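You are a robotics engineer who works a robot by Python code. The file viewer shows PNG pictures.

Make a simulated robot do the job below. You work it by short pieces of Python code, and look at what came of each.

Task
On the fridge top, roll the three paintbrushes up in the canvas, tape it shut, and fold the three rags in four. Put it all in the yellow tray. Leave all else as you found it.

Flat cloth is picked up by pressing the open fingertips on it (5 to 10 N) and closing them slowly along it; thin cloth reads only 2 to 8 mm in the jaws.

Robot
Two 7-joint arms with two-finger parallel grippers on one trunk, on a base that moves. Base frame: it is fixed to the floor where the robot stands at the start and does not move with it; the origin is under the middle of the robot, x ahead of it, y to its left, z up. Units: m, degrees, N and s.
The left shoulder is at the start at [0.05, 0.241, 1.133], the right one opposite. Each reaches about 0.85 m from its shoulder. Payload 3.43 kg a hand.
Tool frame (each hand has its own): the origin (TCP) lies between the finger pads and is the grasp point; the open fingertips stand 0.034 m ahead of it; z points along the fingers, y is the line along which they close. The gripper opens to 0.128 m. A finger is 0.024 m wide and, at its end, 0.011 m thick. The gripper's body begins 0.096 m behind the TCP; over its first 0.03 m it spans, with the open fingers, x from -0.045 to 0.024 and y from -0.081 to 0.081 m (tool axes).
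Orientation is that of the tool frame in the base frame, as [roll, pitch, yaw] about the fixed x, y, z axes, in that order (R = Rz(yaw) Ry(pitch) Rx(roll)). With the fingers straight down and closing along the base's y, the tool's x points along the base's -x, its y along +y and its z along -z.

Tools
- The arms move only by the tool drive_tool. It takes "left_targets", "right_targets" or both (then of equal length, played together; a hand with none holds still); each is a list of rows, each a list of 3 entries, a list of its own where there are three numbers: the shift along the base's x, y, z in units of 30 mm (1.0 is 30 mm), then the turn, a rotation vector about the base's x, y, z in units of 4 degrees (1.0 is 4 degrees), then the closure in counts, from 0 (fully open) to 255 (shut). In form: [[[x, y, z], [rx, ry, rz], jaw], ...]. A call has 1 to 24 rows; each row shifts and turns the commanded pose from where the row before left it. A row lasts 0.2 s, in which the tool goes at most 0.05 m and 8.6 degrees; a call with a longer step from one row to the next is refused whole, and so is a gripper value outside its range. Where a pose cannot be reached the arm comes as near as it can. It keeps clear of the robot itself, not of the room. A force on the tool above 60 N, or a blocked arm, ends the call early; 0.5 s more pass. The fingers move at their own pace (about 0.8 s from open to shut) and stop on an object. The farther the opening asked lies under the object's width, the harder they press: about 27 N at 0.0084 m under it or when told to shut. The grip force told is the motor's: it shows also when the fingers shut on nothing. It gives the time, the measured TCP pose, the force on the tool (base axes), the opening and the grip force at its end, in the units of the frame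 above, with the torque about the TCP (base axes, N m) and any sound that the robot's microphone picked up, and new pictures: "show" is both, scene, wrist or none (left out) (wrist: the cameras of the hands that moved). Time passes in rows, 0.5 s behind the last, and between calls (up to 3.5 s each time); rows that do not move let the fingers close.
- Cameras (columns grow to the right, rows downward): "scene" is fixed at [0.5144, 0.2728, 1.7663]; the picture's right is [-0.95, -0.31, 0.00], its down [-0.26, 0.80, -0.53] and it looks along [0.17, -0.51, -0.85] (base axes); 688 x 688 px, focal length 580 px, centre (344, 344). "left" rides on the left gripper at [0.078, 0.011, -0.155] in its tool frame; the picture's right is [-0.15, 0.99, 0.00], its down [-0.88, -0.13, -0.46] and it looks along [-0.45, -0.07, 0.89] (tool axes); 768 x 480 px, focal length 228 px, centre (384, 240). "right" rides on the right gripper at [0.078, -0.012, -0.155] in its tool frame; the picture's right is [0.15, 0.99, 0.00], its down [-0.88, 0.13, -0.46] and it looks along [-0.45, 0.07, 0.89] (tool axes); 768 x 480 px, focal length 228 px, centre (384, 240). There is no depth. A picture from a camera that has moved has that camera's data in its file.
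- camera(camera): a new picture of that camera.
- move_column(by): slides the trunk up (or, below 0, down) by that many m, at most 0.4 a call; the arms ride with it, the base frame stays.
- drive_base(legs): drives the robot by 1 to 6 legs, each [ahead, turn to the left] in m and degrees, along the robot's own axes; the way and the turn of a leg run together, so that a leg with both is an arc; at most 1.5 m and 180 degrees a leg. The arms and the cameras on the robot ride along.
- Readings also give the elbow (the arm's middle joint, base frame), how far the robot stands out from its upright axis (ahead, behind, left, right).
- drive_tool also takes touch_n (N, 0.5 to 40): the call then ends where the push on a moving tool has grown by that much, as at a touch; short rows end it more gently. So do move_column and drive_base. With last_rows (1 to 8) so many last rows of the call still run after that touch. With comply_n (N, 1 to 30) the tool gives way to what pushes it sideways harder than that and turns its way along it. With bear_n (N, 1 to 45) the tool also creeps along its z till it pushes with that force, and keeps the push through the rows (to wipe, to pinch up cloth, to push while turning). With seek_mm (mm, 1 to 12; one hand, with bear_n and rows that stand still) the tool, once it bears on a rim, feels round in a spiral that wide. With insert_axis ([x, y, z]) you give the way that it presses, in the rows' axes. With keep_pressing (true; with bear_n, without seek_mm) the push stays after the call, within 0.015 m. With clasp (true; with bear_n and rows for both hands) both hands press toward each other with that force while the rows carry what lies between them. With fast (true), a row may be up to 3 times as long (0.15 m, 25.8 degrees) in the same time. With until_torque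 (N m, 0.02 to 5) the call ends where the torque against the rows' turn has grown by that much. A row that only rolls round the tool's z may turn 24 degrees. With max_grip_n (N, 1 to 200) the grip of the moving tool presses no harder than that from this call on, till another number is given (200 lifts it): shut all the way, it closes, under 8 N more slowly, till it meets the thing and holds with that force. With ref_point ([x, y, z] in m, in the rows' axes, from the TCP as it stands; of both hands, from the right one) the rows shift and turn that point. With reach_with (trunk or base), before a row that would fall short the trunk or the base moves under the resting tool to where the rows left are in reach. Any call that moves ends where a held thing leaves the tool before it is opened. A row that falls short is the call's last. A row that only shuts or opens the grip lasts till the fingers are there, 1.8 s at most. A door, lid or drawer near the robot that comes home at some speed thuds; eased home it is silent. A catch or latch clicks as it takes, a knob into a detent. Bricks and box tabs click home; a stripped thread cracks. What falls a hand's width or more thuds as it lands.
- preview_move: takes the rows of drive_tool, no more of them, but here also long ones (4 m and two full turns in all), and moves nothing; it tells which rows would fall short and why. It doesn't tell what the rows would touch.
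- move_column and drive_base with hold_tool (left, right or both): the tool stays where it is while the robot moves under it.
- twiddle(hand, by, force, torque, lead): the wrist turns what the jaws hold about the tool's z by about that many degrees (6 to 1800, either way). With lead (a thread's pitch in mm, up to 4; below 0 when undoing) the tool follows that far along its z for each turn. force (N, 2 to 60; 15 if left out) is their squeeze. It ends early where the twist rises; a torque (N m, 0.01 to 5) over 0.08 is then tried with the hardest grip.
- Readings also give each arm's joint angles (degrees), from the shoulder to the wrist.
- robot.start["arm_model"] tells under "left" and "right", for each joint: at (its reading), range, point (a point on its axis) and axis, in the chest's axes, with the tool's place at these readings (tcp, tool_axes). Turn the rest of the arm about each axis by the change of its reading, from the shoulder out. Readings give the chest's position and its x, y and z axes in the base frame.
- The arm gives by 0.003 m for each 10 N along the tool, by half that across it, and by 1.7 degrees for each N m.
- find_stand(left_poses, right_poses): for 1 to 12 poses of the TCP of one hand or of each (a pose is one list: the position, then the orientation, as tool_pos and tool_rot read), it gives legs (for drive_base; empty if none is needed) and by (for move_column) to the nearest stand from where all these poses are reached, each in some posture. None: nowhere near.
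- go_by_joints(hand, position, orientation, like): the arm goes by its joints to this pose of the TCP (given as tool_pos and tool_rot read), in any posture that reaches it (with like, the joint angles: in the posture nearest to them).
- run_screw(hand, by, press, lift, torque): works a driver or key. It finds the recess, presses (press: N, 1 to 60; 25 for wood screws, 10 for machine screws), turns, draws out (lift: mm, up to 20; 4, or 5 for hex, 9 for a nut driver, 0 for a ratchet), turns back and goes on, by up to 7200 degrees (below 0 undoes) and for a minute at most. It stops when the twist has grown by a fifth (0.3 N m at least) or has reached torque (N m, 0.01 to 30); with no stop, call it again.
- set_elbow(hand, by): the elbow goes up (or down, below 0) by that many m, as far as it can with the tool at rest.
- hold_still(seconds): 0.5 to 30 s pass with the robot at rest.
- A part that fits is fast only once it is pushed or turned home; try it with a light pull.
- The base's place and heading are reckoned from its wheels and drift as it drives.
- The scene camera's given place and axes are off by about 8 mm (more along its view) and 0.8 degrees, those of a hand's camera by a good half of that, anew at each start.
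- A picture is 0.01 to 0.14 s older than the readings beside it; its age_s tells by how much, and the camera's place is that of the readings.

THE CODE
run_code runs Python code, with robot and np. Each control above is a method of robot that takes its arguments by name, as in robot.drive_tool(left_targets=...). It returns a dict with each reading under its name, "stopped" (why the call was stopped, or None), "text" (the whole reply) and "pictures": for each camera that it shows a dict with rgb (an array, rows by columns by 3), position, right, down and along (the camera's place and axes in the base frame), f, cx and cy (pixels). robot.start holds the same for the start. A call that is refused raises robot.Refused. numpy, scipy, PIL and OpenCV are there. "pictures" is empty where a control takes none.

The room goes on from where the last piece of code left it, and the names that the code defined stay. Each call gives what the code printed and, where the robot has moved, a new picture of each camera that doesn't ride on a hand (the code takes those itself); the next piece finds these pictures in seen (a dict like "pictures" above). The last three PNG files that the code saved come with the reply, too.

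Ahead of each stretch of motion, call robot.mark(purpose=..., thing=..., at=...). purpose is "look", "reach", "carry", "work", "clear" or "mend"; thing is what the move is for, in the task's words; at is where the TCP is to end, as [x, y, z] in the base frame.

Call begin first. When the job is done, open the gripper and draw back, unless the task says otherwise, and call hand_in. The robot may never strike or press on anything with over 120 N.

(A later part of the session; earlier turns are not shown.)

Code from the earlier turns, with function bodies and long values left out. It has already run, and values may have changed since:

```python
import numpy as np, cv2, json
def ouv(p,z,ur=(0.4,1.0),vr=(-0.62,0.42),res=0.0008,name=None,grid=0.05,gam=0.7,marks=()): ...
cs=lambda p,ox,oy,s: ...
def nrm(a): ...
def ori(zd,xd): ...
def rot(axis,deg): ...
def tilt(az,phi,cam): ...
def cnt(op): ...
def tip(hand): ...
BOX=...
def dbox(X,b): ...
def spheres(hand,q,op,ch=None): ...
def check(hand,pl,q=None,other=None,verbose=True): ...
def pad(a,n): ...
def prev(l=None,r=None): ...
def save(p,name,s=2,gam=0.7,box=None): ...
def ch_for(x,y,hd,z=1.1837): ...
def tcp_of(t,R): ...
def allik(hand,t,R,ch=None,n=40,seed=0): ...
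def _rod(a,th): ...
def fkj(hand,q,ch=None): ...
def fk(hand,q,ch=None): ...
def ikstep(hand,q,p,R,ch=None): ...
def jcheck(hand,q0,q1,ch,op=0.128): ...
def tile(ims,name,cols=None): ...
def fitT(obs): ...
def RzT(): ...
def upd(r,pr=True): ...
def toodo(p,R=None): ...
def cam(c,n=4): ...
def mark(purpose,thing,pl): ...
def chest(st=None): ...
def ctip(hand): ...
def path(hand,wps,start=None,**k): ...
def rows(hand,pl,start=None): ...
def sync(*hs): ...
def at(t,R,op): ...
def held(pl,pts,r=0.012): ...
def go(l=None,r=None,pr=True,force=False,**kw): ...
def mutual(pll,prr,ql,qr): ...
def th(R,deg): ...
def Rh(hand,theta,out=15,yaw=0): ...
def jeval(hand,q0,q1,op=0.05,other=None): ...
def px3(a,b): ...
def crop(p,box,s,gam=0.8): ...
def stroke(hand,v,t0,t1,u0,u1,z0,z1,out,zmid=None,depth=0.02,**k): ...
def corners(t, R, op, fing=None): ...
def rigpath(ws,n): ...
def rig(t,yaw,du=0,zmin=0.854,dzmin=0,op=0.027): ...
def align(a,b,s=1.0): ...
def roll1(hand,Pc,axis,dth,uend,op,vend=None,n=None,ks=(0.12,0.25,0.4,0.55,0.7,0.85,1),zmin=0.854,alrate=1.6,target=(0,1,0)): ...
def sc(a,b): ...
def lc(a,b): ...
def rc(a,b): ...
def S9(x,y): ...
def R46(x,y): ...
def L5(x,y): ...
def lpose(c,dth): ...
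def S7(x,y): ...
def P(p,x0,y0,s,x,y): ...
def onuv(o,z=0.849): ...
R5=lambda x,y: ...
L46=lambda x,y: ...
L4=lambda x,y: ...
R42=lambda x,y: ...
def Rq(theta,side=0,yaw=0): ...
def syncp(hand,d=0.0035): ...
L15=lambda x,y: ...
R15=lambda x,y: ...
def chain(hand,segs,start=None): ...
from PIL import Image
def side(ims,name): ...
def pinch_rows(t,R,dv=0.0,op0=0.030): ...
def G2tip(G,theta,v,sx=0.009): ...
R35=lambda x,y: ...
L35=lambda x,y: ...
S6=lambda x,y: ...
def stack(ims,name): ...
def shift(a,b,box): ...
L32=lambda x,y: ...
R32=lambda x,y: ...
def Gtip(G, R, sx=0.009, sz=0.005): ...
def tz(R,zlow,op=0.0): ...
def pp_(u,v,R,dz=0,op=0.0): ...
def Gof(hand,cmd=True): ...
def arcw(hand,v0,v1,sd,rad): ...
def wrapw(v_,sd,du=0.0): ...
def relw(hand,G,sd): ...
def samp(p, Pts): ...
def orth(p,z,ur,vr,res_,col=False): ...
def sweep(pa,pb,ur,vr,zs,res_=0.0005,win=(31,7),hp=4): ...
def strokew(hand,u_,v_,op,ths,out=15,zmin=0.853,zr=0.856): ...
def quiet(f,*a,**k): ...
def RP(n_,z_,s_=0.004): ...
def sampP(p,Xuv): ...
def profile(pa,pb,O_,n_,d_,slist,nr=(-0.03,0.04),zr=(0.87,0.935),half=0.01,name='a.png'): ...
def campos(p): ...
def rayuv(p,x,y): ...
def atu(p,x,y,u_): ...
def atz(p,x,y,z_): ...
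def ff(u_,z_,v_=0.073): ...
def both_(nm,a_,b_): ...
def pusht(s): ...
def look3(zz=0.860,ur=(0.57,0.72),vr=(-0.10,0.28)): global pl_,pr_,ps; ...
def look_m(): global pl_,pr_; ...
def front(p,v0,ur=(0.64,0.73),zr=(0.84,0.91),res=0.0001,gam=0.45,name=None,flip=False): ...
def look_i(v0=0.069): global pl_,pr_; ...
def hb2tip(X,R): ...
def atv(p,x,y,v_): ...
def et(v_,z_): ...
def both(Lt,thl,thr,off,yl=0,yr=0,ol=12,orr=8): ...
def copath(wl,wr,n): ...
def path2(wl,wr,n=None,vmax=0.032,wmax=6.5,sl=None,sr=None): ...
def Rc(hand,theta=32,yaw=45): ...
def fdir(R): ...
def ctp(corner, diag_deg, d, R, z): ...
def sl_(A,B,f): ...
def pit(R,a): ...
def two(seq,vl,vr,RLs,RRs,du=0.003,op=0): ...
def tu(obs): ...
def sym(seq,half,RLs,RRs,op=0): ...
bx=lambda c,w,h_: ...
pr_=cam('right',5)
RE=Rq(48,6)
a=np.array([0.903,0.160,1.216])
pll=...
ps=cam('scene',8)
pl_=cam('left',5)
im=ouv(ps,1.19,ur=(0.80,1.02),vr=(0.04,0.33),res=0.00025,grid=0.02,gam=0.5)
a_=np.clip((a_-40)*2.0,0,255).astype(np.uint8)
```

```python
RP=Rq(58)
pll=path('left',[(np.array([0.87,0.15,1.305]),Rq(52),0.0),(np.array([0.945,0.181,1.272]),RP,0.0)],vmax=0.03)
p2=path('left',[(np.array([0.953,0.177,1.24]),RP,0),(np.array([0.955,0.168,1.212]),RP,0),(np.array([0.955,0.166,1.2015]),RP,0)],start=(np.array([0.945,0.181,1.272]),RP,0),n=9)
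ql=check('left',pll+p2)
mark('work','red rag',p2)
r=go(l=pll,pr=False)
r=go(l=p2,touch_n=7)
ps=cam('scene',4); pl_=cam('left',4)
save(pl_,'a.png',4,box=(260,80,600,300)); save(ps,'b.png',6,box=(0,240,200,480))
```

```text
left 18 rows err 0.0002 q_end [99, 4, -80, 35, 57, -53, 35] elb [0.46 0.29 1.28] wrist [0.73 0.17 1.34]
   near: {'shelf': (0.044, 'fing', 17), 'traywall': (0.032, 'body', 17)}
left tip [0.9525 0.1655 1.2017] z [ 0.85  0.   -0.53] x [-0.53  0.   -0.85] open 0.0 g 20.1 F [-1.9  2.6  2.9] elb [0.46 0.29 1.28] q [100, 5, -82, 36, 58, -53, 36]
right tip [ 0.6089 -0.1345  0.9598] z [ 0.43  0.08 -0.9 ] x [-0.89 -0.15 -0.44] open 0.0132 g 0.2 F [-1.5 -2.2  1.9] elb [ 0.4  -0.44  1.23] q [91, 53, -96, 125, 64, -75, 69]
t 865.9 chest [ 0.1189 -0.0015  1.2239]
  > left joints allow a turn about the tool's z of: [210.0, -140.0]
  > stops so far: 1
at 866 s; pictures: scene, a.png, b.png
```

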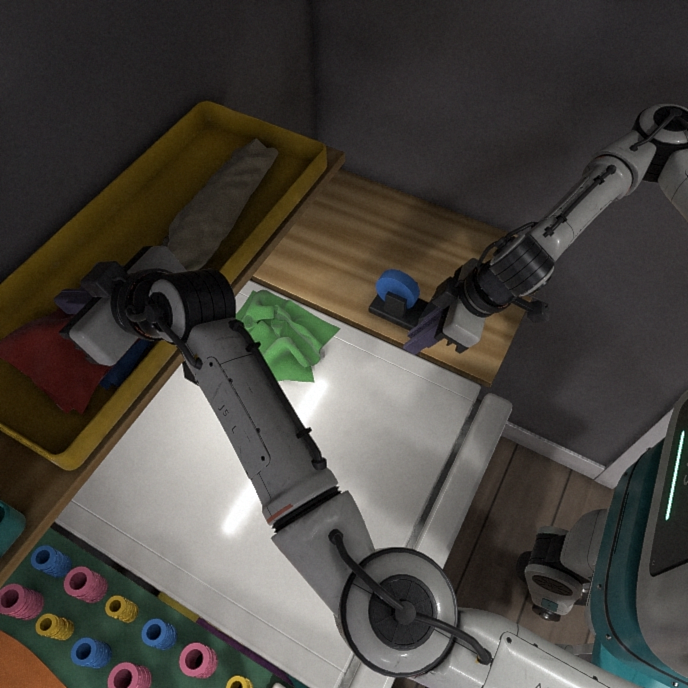

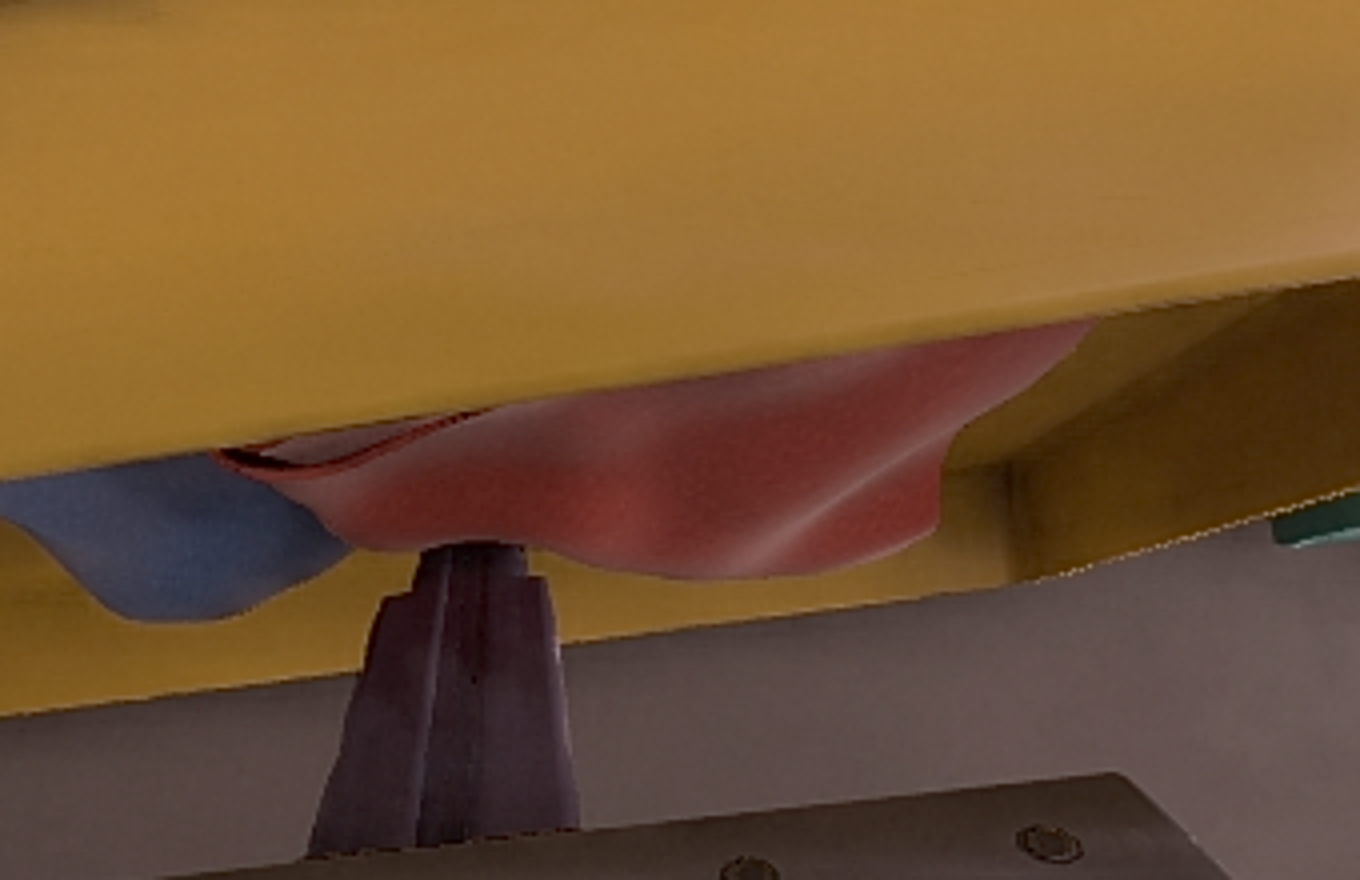

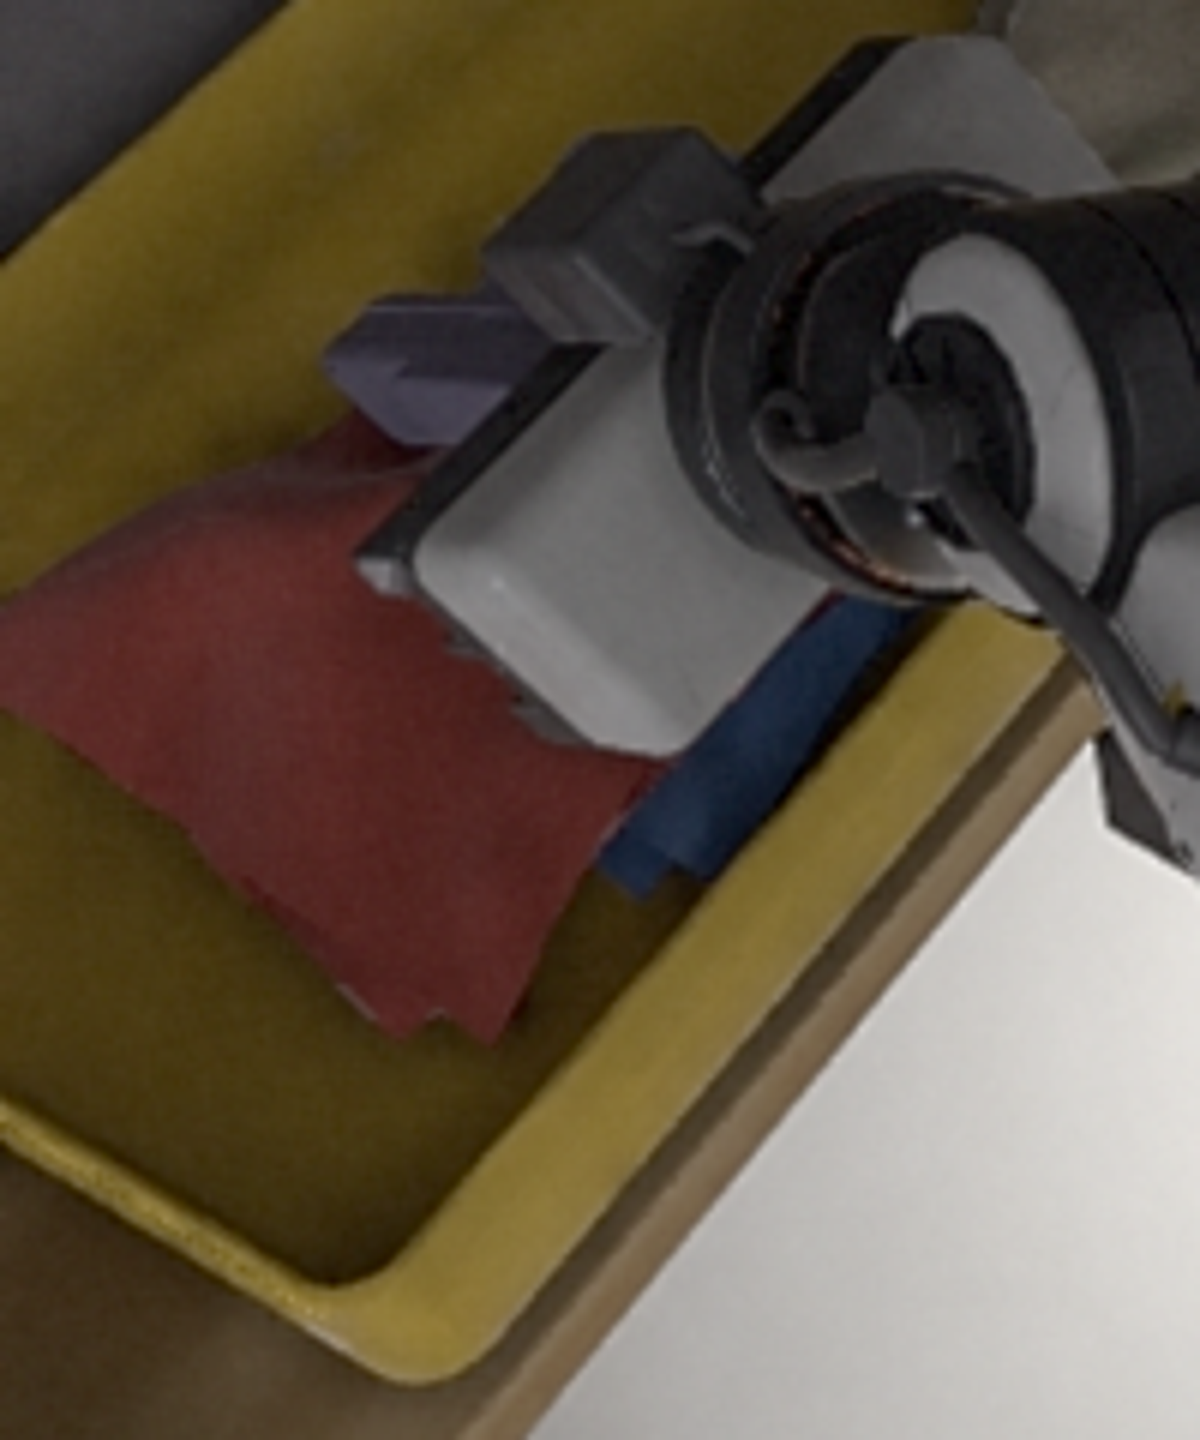

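```python
pll=path('left',[(np.array([0.95,0.167,1.235]),RP,0),(np.array([0.925,0.15,1.275]),Rq(56),0)],n=6)
ql=check('left',pll)
mark('clear','red rag',pll)
r=go(l=pll)
ps=cam('scene',6); pl_=cam('left',5)
save(pl_,'a.png',5,box=(290,60,590,290)); save(ps,'b.png',6,box=(0,240,200,480))
```

```text
left 6 rows err 0.0002 q_end [107, 2, -79, 34, 62, -62, 32] elb [0.45 0.27 1.32] wrist [0.7  0.15 1.43]
   near: {'traywall': (0.039, 'body', 0)}
left tip [0.9222 0.1493 1.2735] z [ 0.83 -0.   -0.56] x [-0.56  0.01 -0.83] open 0.0 g 20.1 F [-0.4  2.2 -1.1] elb [0.45 0.28 1.32] q [107, 3, -78, 36, 61, -63, 32]
right tip [ 0.6091 -0.1345  0.9596] z [ 0.43  0.08 -0.9 ] x [-0.89 -0.15 -0.44] open 0.0132 g 0.0 F [-1.6 -2.   1.6] elb [ 0.4  -0.44  1.23] q [91, 53, -96, 125, 64, -75, 69]
t 867.6 chest [ 0.1193 -0.0015  1.2238]
  > left joints allow a turn about the tool's z of: [200.0, -140.0]
  > stops so far: 1
at 868 s; pictures: scene, a.png, b.png
```

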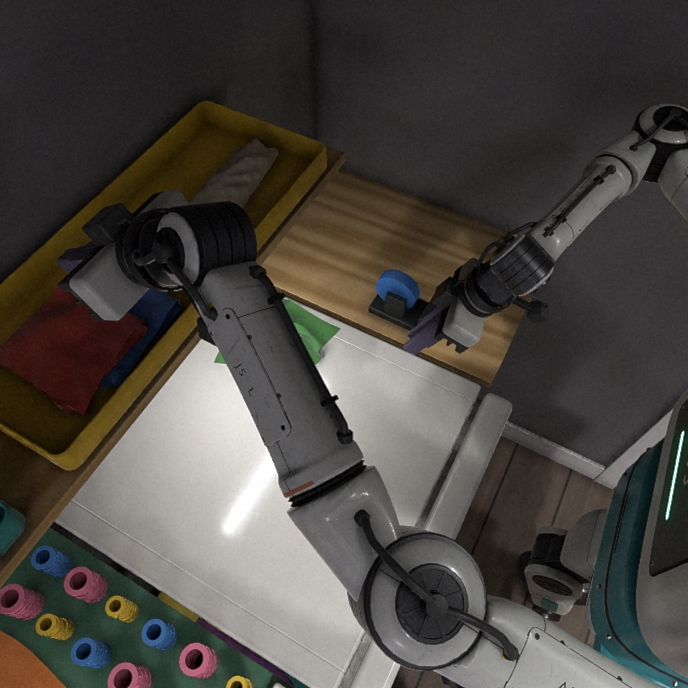

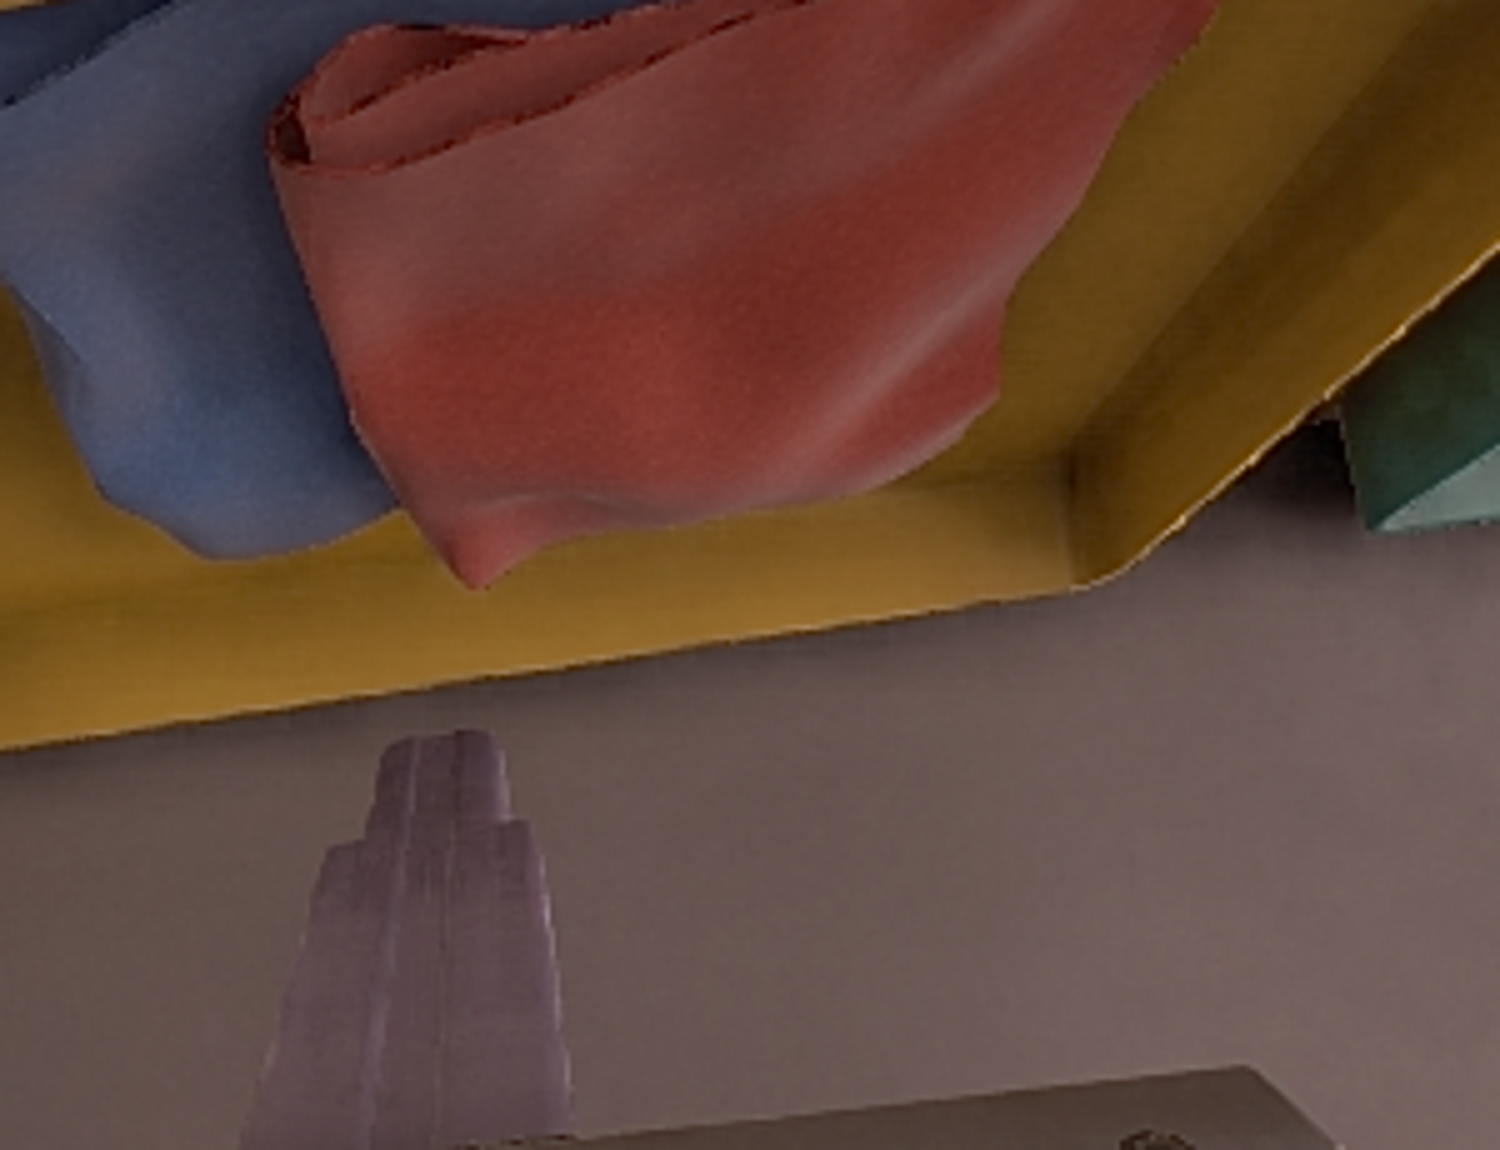

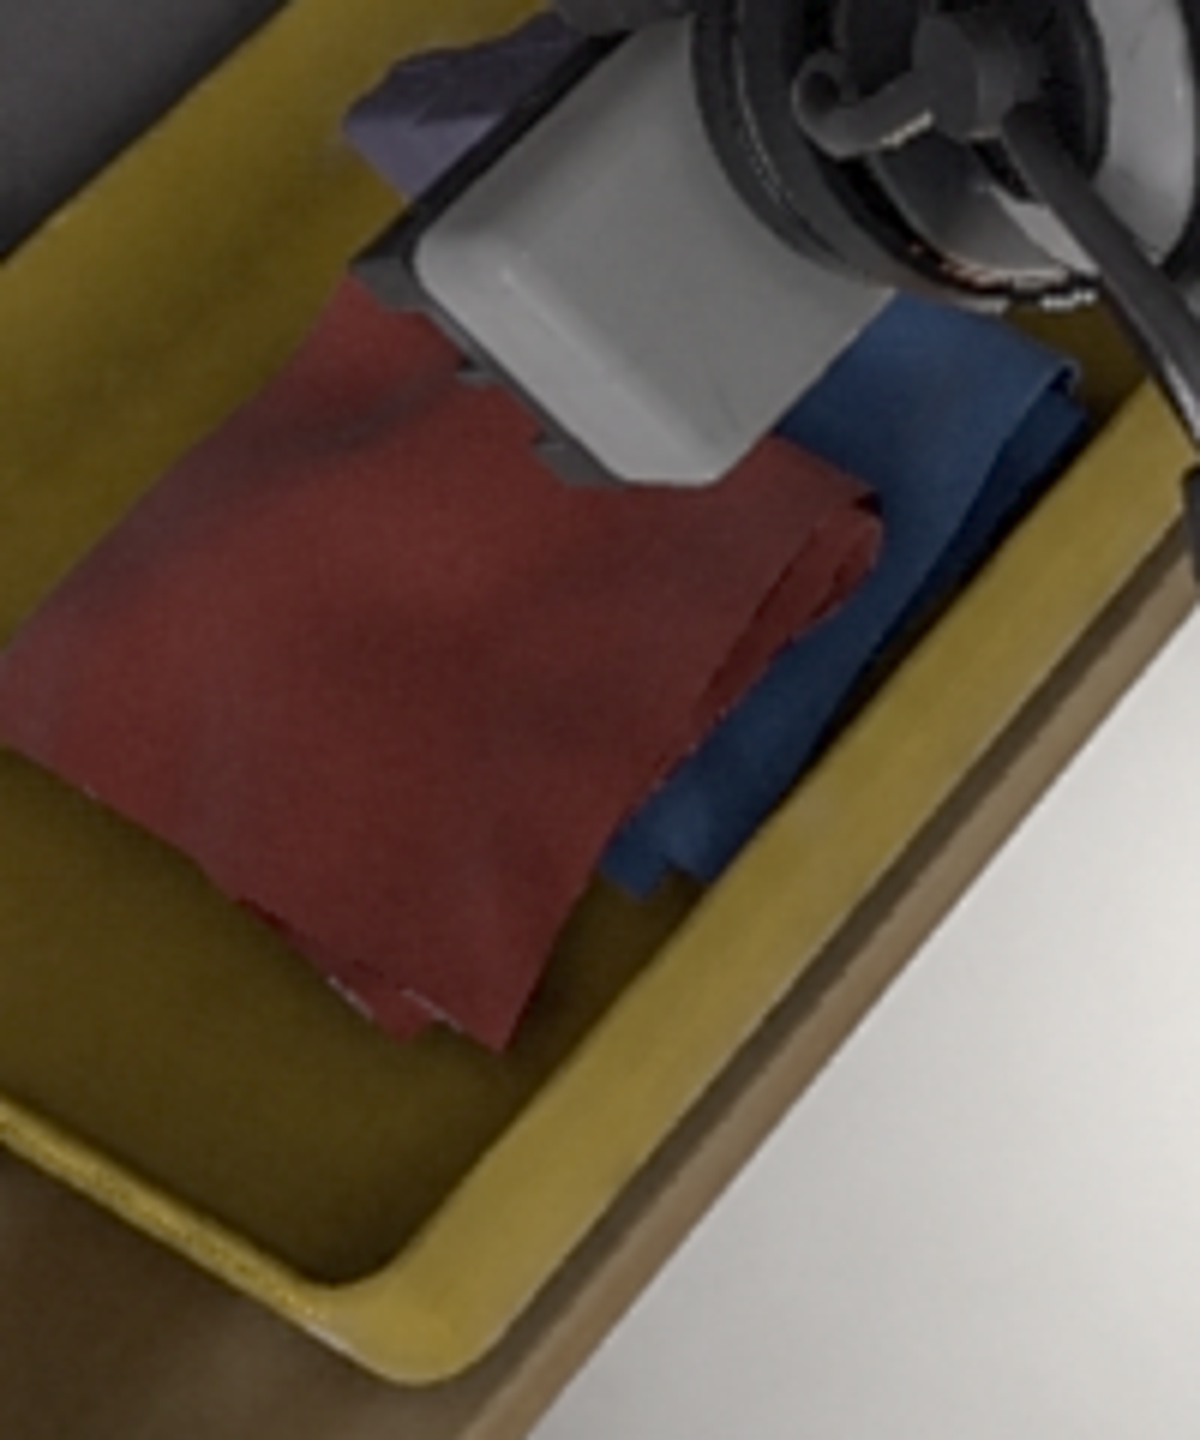

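```python
for nm,(x,y) in {'peak':(480,588),'hump':(690,527),'hump2':(870,490),'farL':(1000,397),'blue':(230,560)}.items():
    print(nm,[atu(pl_,290+x/5,60+y/5,u_).round(3) for u_ in (0.93,0.945,0.96,0.975)])
for nm,(x,y) in {'peakish':(352,275),'faredge':(190,450),'hump':(300,480),'farL':(0,690)}.items():
    print(nm,[atz(ps,x/6,240+y/6,z_).round(3) for z_ in (1.2,1.21,1.22,1.23)])
```

```text
peak [array([0.93 , 0.159, 1.233]), array([0.945, 0.159, 1.226]), array([0.96 , 0.158, 1.22 ]), array([0.975, 0.158, 1.214])]
hump [array([0.93 , 0.201, 1.227]), array([0.945, 0.203, 1.22 ]), array([0.96 , 0.206, 1.214]), array([0.975, 0.208, 1.207])]
hump2 [array([0.93 , 0.235, 1.225]), array([0.945, 0.24 , 1.218]), array([0.96 , 0.245, 1.212]), array([0.975, 0.25 , 1.205])]
farL [array([0.93 , 0.262, 1.211]), array([0.945, 0.268, 1.203]), array([0.96 , 0.275, 1.195]), array([0.975, 0.282, 1.187])]
blue [array([0.93 , 0.111, 1.219]), array([0.945, 0.107, 1.212]), array([0.96 , 0.103, 1.204]), array([0.975, 0.099, 1.197])]
peakish [array([0.979, 0.151, 1.2  ]), array([0.97 , 0.155, 1.21 ]), array([0.961, 0.158, 1.22 ]), array([0.952, 0.162, 1.23 ])]
faredge [array([0.976, 0.199, 1.2  ]), array([0.967, 0.202, 1.21 ]), array([0.958, 0.205, 1.22 ]), array([0.949, 0.208, 1.23 ])]
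hump [array([0.952, 0.194, 1.2  ]), array([0.943, 0.197, 1.21 ]), array([0.934, 0.2  , 1.22 ]), array([0.926, 0.203, 1.23 ])]
farL [array([0.967, 0.258, 1.2  ]), array([0.958, 0.26 , 1.21 ]), array([0.949, 0.261, 1.22 ]), array([0.94 , 0.263, 1.23 ])]
at 868 s; pictures: none, as the robot has not moved
```

```python
RP=Rq(56)
pll=path('left',[(np.array([0.94,0.20,1.255]),RP,0.032),(np.array([0.948,0.214,1.228]),RP,0.032),(np.array([0.949,0.214,1.199]),RP,0.032)],n=10)
ql=check('left',pll)
mark('work','red rag',pll)
r=go(l=pll,touch_n=7)
pll=path('left',[(np.array([0.944,0.214,1.235]),RP,0.032),(np.array([0.89,0.17,1.29]),Rq(52),0.02),(np.array([0.80,0.11,1.295]),Rq(44),0.01)],vmax=0.032)
mark('clear','red rag',pll)
r=go(l=pll,pr=False)
ps=cam('scene',8); pl_=cam('left',5)
save(pl_,'a.png',5,box=(310,110,590,320)); save(ps,'b.png',6,box=(0,240,200,480))
ouv(ps,0.852,ur=(0.70,0.98),vr=(-0.22,0.06),res=0.0003,name='c.png',grid=0.02)
```

```text
left 10 rows err 0.0002 q_end [99, 11, -79, 39, 60, -55, 31] elb [0.45 0.32 1.27] wrist [0.73 0.21 1.35]
   near: {'shelf': (0.044, 'fing', 9), 'traywall': (0.033, 'body', 9)}
STOPPED stopped in row 10 (left hand): the force on the tool changed by as much as was asked; the commanded pose now lies on the row's line, as far along as the tool got
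left tip [0.9467 0.214  1.204 ] z [ 0.83 -0.   -0.56] x [-0.56  0.   -0.83] open 0.0319 g 0.0 F [-1.9  1.8  1.7] elb [0.45 0.32 1.28] q [99, 11, -79, 40, 60, -55, 30]
right tip [ 0.6087 -0.1346  0.9597] z [ 0.43  0.08 -0.9 ] x [-0.89 -0.15 -0.44] open 0.0132 g 0.1 F [-2.2 -1.9  2.6] elb [ 0.4  -0.44  1.23] q [91, 53, -96, 125, 64, -75, 69]
t 873.1 chest [ 0.1188 -0.0014  1.2237]
  > left joints allow a turn about the tool's z of: [200.0, -150.0]
  > stops so far: 1
  > stopped in row 10 (left hand): the force on the tool changed by as much as was asked; the commanded pose now lies on the row's line, as far along as the tool got
at 876 s; pictures: scene, a.png, b.png, c.png
```

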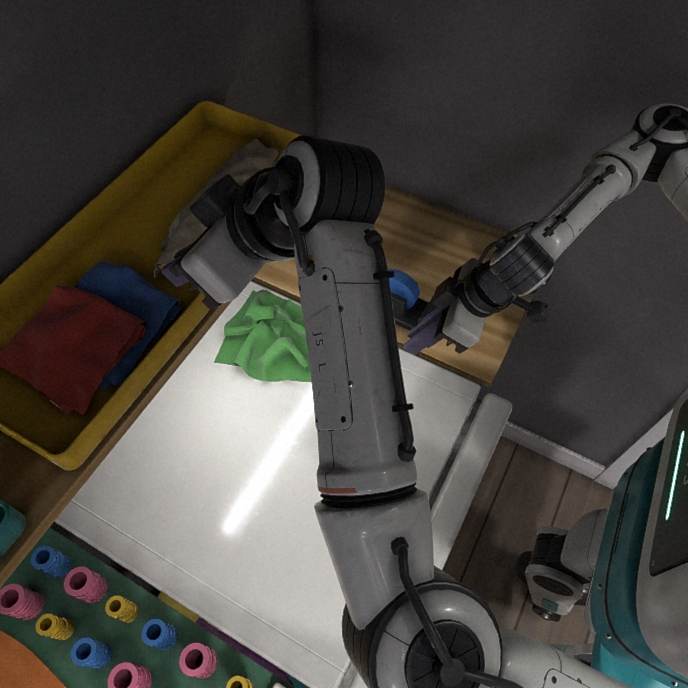

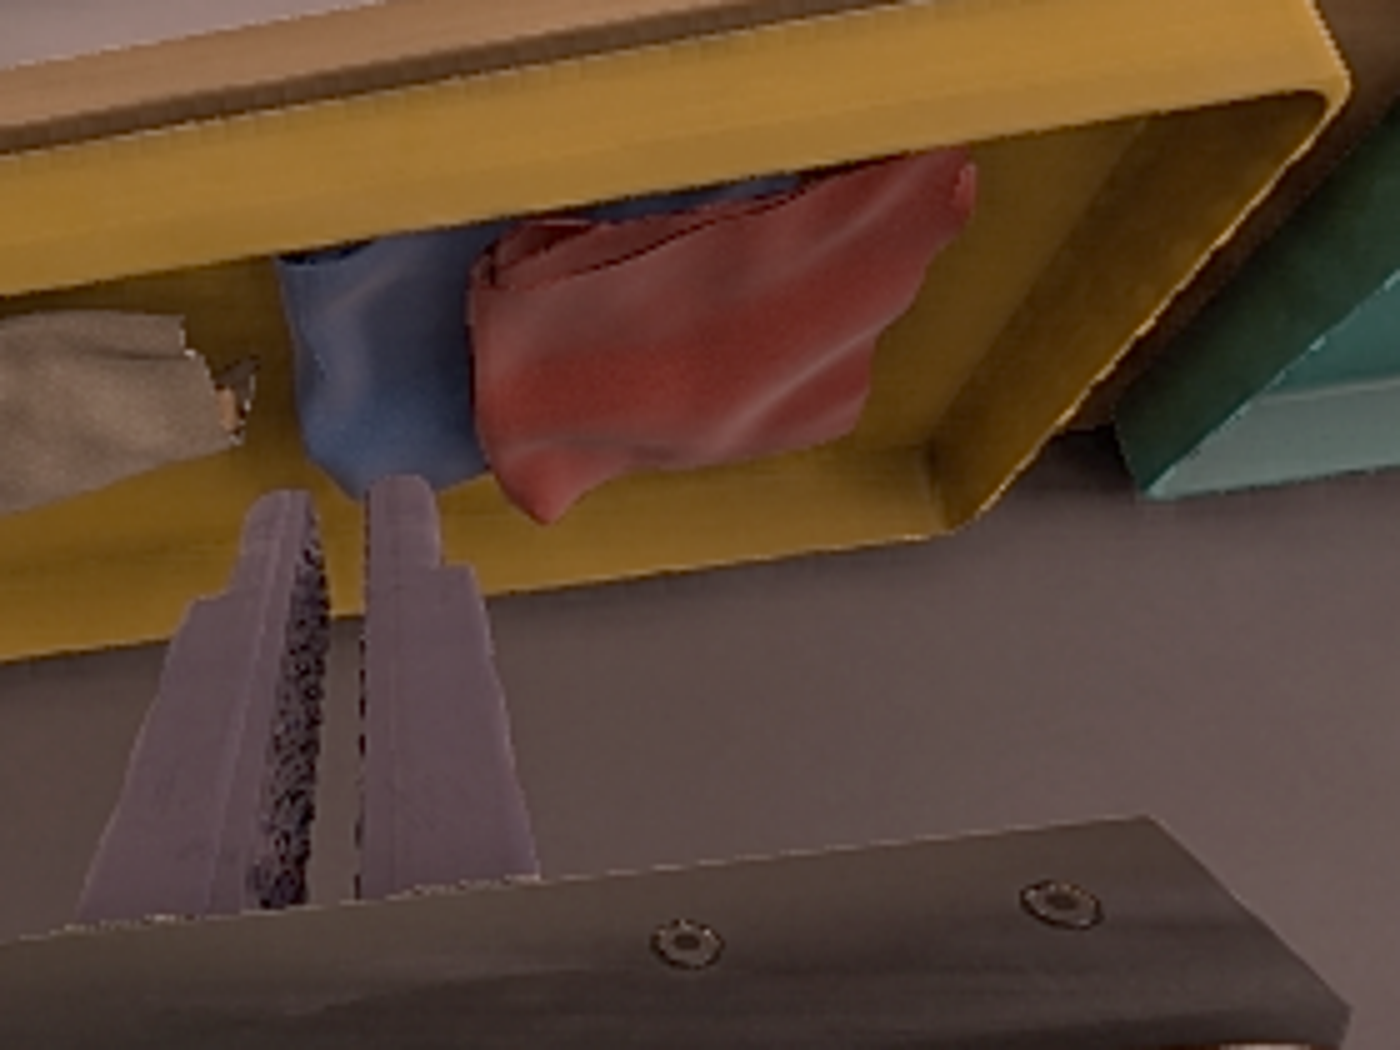

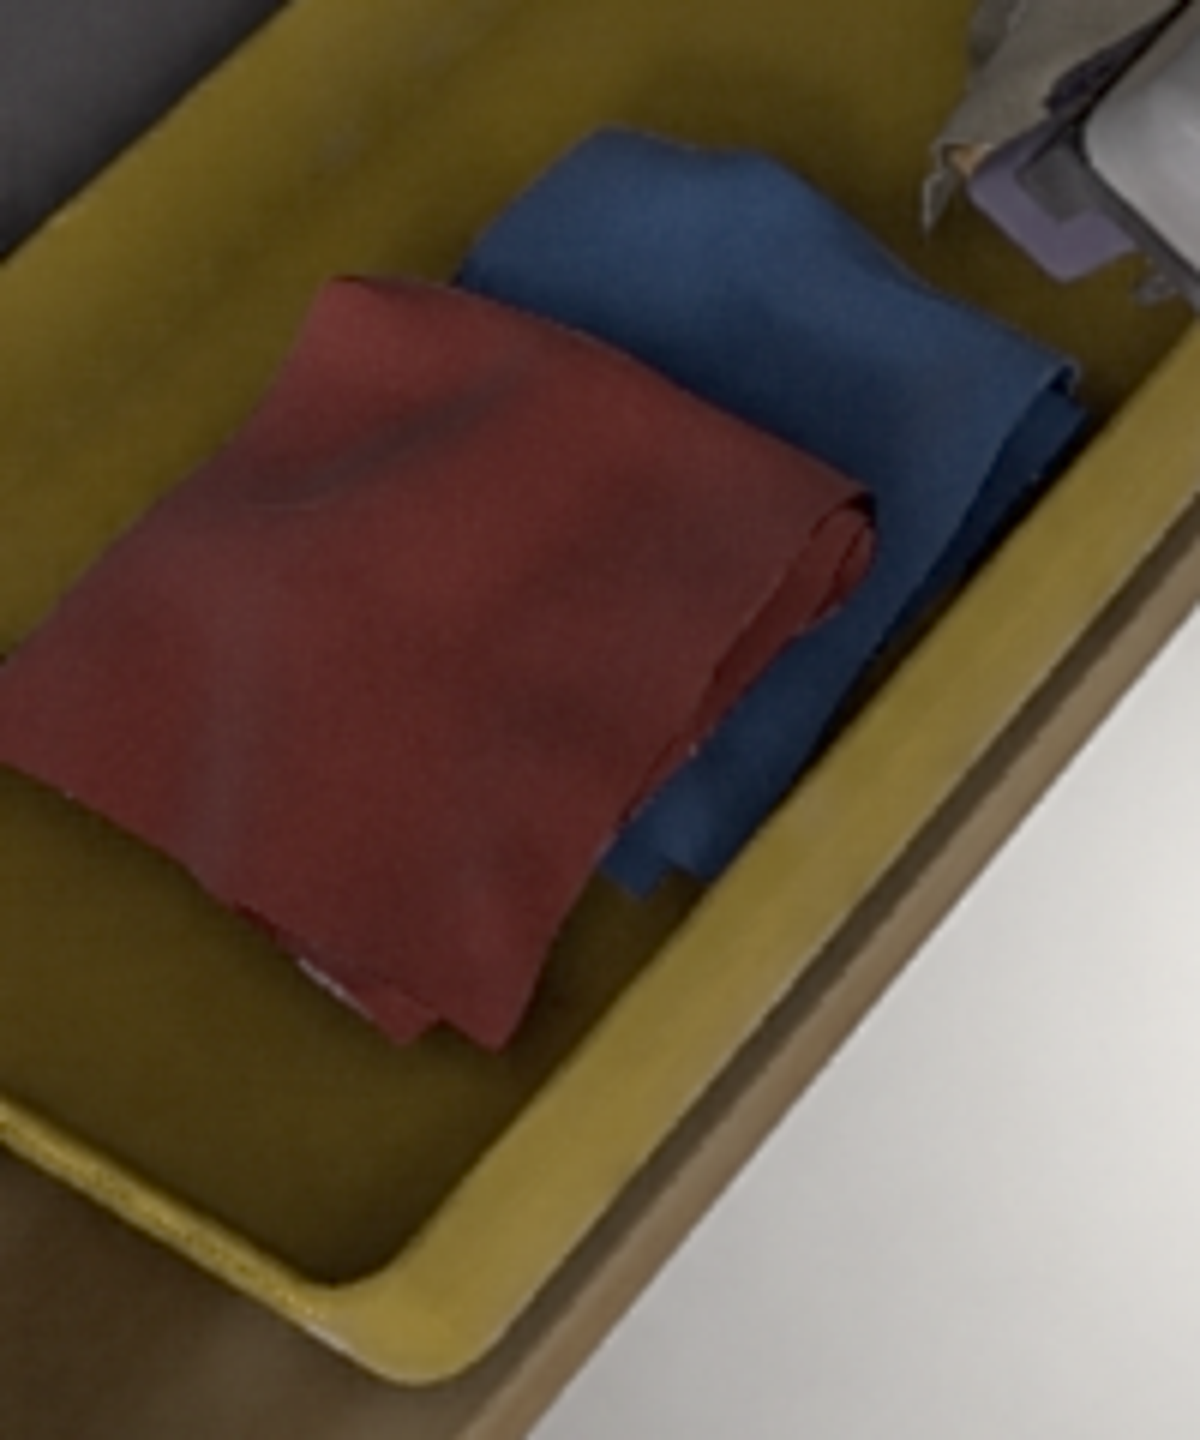

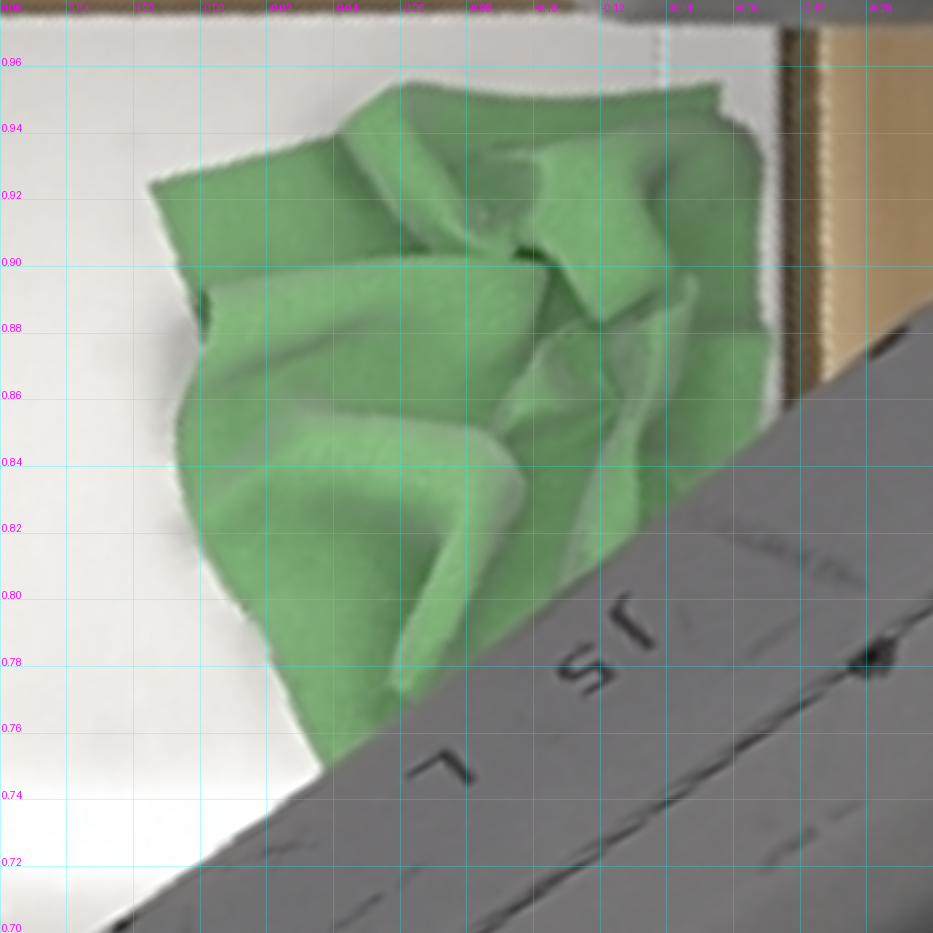

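```python
print(atz(ps,314,381.5,0.852),atz(ps,340,329,0.852))
BOX['disp']=([0.595,-0.295,0.8],[0.745,-0.218,0.95]); BOX['rags']=([0.76,-0.175,0.8],[0.96,0.02,0.892])
RL=Rc('left',36,52); RR=Rc('right',21,14)
tl=ctp((0.744,-0.038),-14,0.019,RL,0.876); tr=ctp((0.761,-0.161),39,0.020,RR,0.876); print(tl,tr)
L0=ctip('left')[1]; R0=ctip('right')[1]
wl=[(np.array([0.735,0.09,1.235]),sl_(L0,RL,0.25),0.005),(np.array([0.715,0.03,1.03]),sl_(L0,RL,0.8),0.0),(tl+[-0.014,0.016,0.035],RL,0.0),(tl,RL,0.0)]
wr=[(np.array([0.64,-0.135,0.965]),sl_(R0,RR,0.25),0.005),(np.array([0.70,-0.138,0.95]),sl_(R0,RR,0.75),0.0),(tr+[-0.018,0,0.03],RR,0.0),(tr,RR,0.0)]
pll,prr=path2(wl,wr,vmax=0.036)
ql=check('left',pll); qr=check('right',prr); mutual(pll,prr,ql,qr)
a=tl.copy(); a[2]=tz(RL,0.8488); b=tr.copy(); b[2]=tz(RR,0.8488)
l2,r2=path2([(a,RL,0)],[(b,RR,0)],n=3,sl=(tl,RL,0),sr=(tr,RR,0))
q2=check('left',l2,q=ql[-1]); q3=check('right',r2,q=qr[-1]); mutual(l2,r2,q2,q3)
print(robot.preview_move(left_targets=rows('left',pll+l2),right_targets=rows('right',prr+r2))['text'])
```

```text
[ 0.74548022 -0.04011295  0.852     ] [ 0.76025571 -0.16056941  0.852     ]
[ 0.76841259 -0.05024669  0.876     ] [ 0.78741311 -0.14570335  0.876     ]
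left 16 rows err 0.0 q_end [71, 2, -81, 52, 75, -49, -9] elb [0.45 0.27 1.13] wrist [0.67 0.07 1.09]
   near: {'rags': (0.023, 'fing', 15)}
right 16 rows err 0.0002 q_end [83, 32, -96, 70, 76, -60, 31] elb [ 0.46 -0.35  1.19] wrist [ 0.69 -0.17  1.13]
   near: {'disp': (0.039, 'body', 15), 'rags': (0.03, 'fing', 15)}
   mutual (0.051, 'body', 'body', 15)
left 3 rows err 0.0001 q_end [70, 1, -81, 49, 75, -47, -10] elb [0.45 0.27 1.12] wrist [0.67 0.07 1.07]
   near: {'fridge': (0.048, 'fing', 2), 'rags': (0.004, 'fing', 2)}
right 3 rows err 0.0001 q_end [80, 31, -96, 68, 75, -58, 31] elb [ 0.46 -0.35  1.18] wrist [ 0.69 -0.17  1.11]
   near: {'disp': (0.016, 'body', 2), 'rags': (0.007, 'fing', 2)}
   mutual (0.051, 'body', 'body', 0)
every row is in reach
at 876 s; pictures: scene
```

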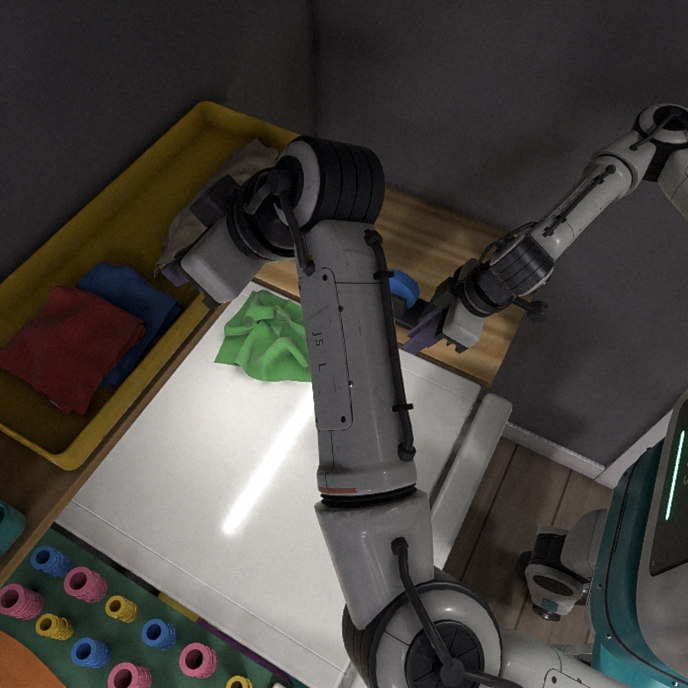

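```python
mark('reach','green rag',pll)
r=go(l=pll,r=prr)
look3(0.852,ur=(0.71,0.83),vr=(-0.21,0.02))
save(pr_,'b.png',2)
```

```text
left tip [ 0.7675 -0.051   0.8739] z [ 0.36 -0.46 -0.81] x [-0.5   0.64 -0.58] open 0.0 g 21.3 F [-1.8  1.7  2.8] elb [0.45 0.27 1.13] q [72, 2, -83, 52, 77, -48, -8]
right tip [ 0.7866 -0.1451  0.8757] z [ 0.35  0.09 -0.93] x [-0.91 -0.23 -0.36] open 0.0 g 21.3 F [-1.8 -0.8  2.4] elb [ 0.46 -0.35  1.19] q [83, 32, -96, 70, 77, -60, 31]
t 879.5 chest [ 0.1192 -0.0015  1.223 ]
  > left joints allow a turn about the tool's z of: [160.0, -190.0]
  > right joints allow a turn about the tool's z of: [140.0, -200.0]
  > stops so far: 1
at 879 s; pictures: scene, a.png, b.png
```

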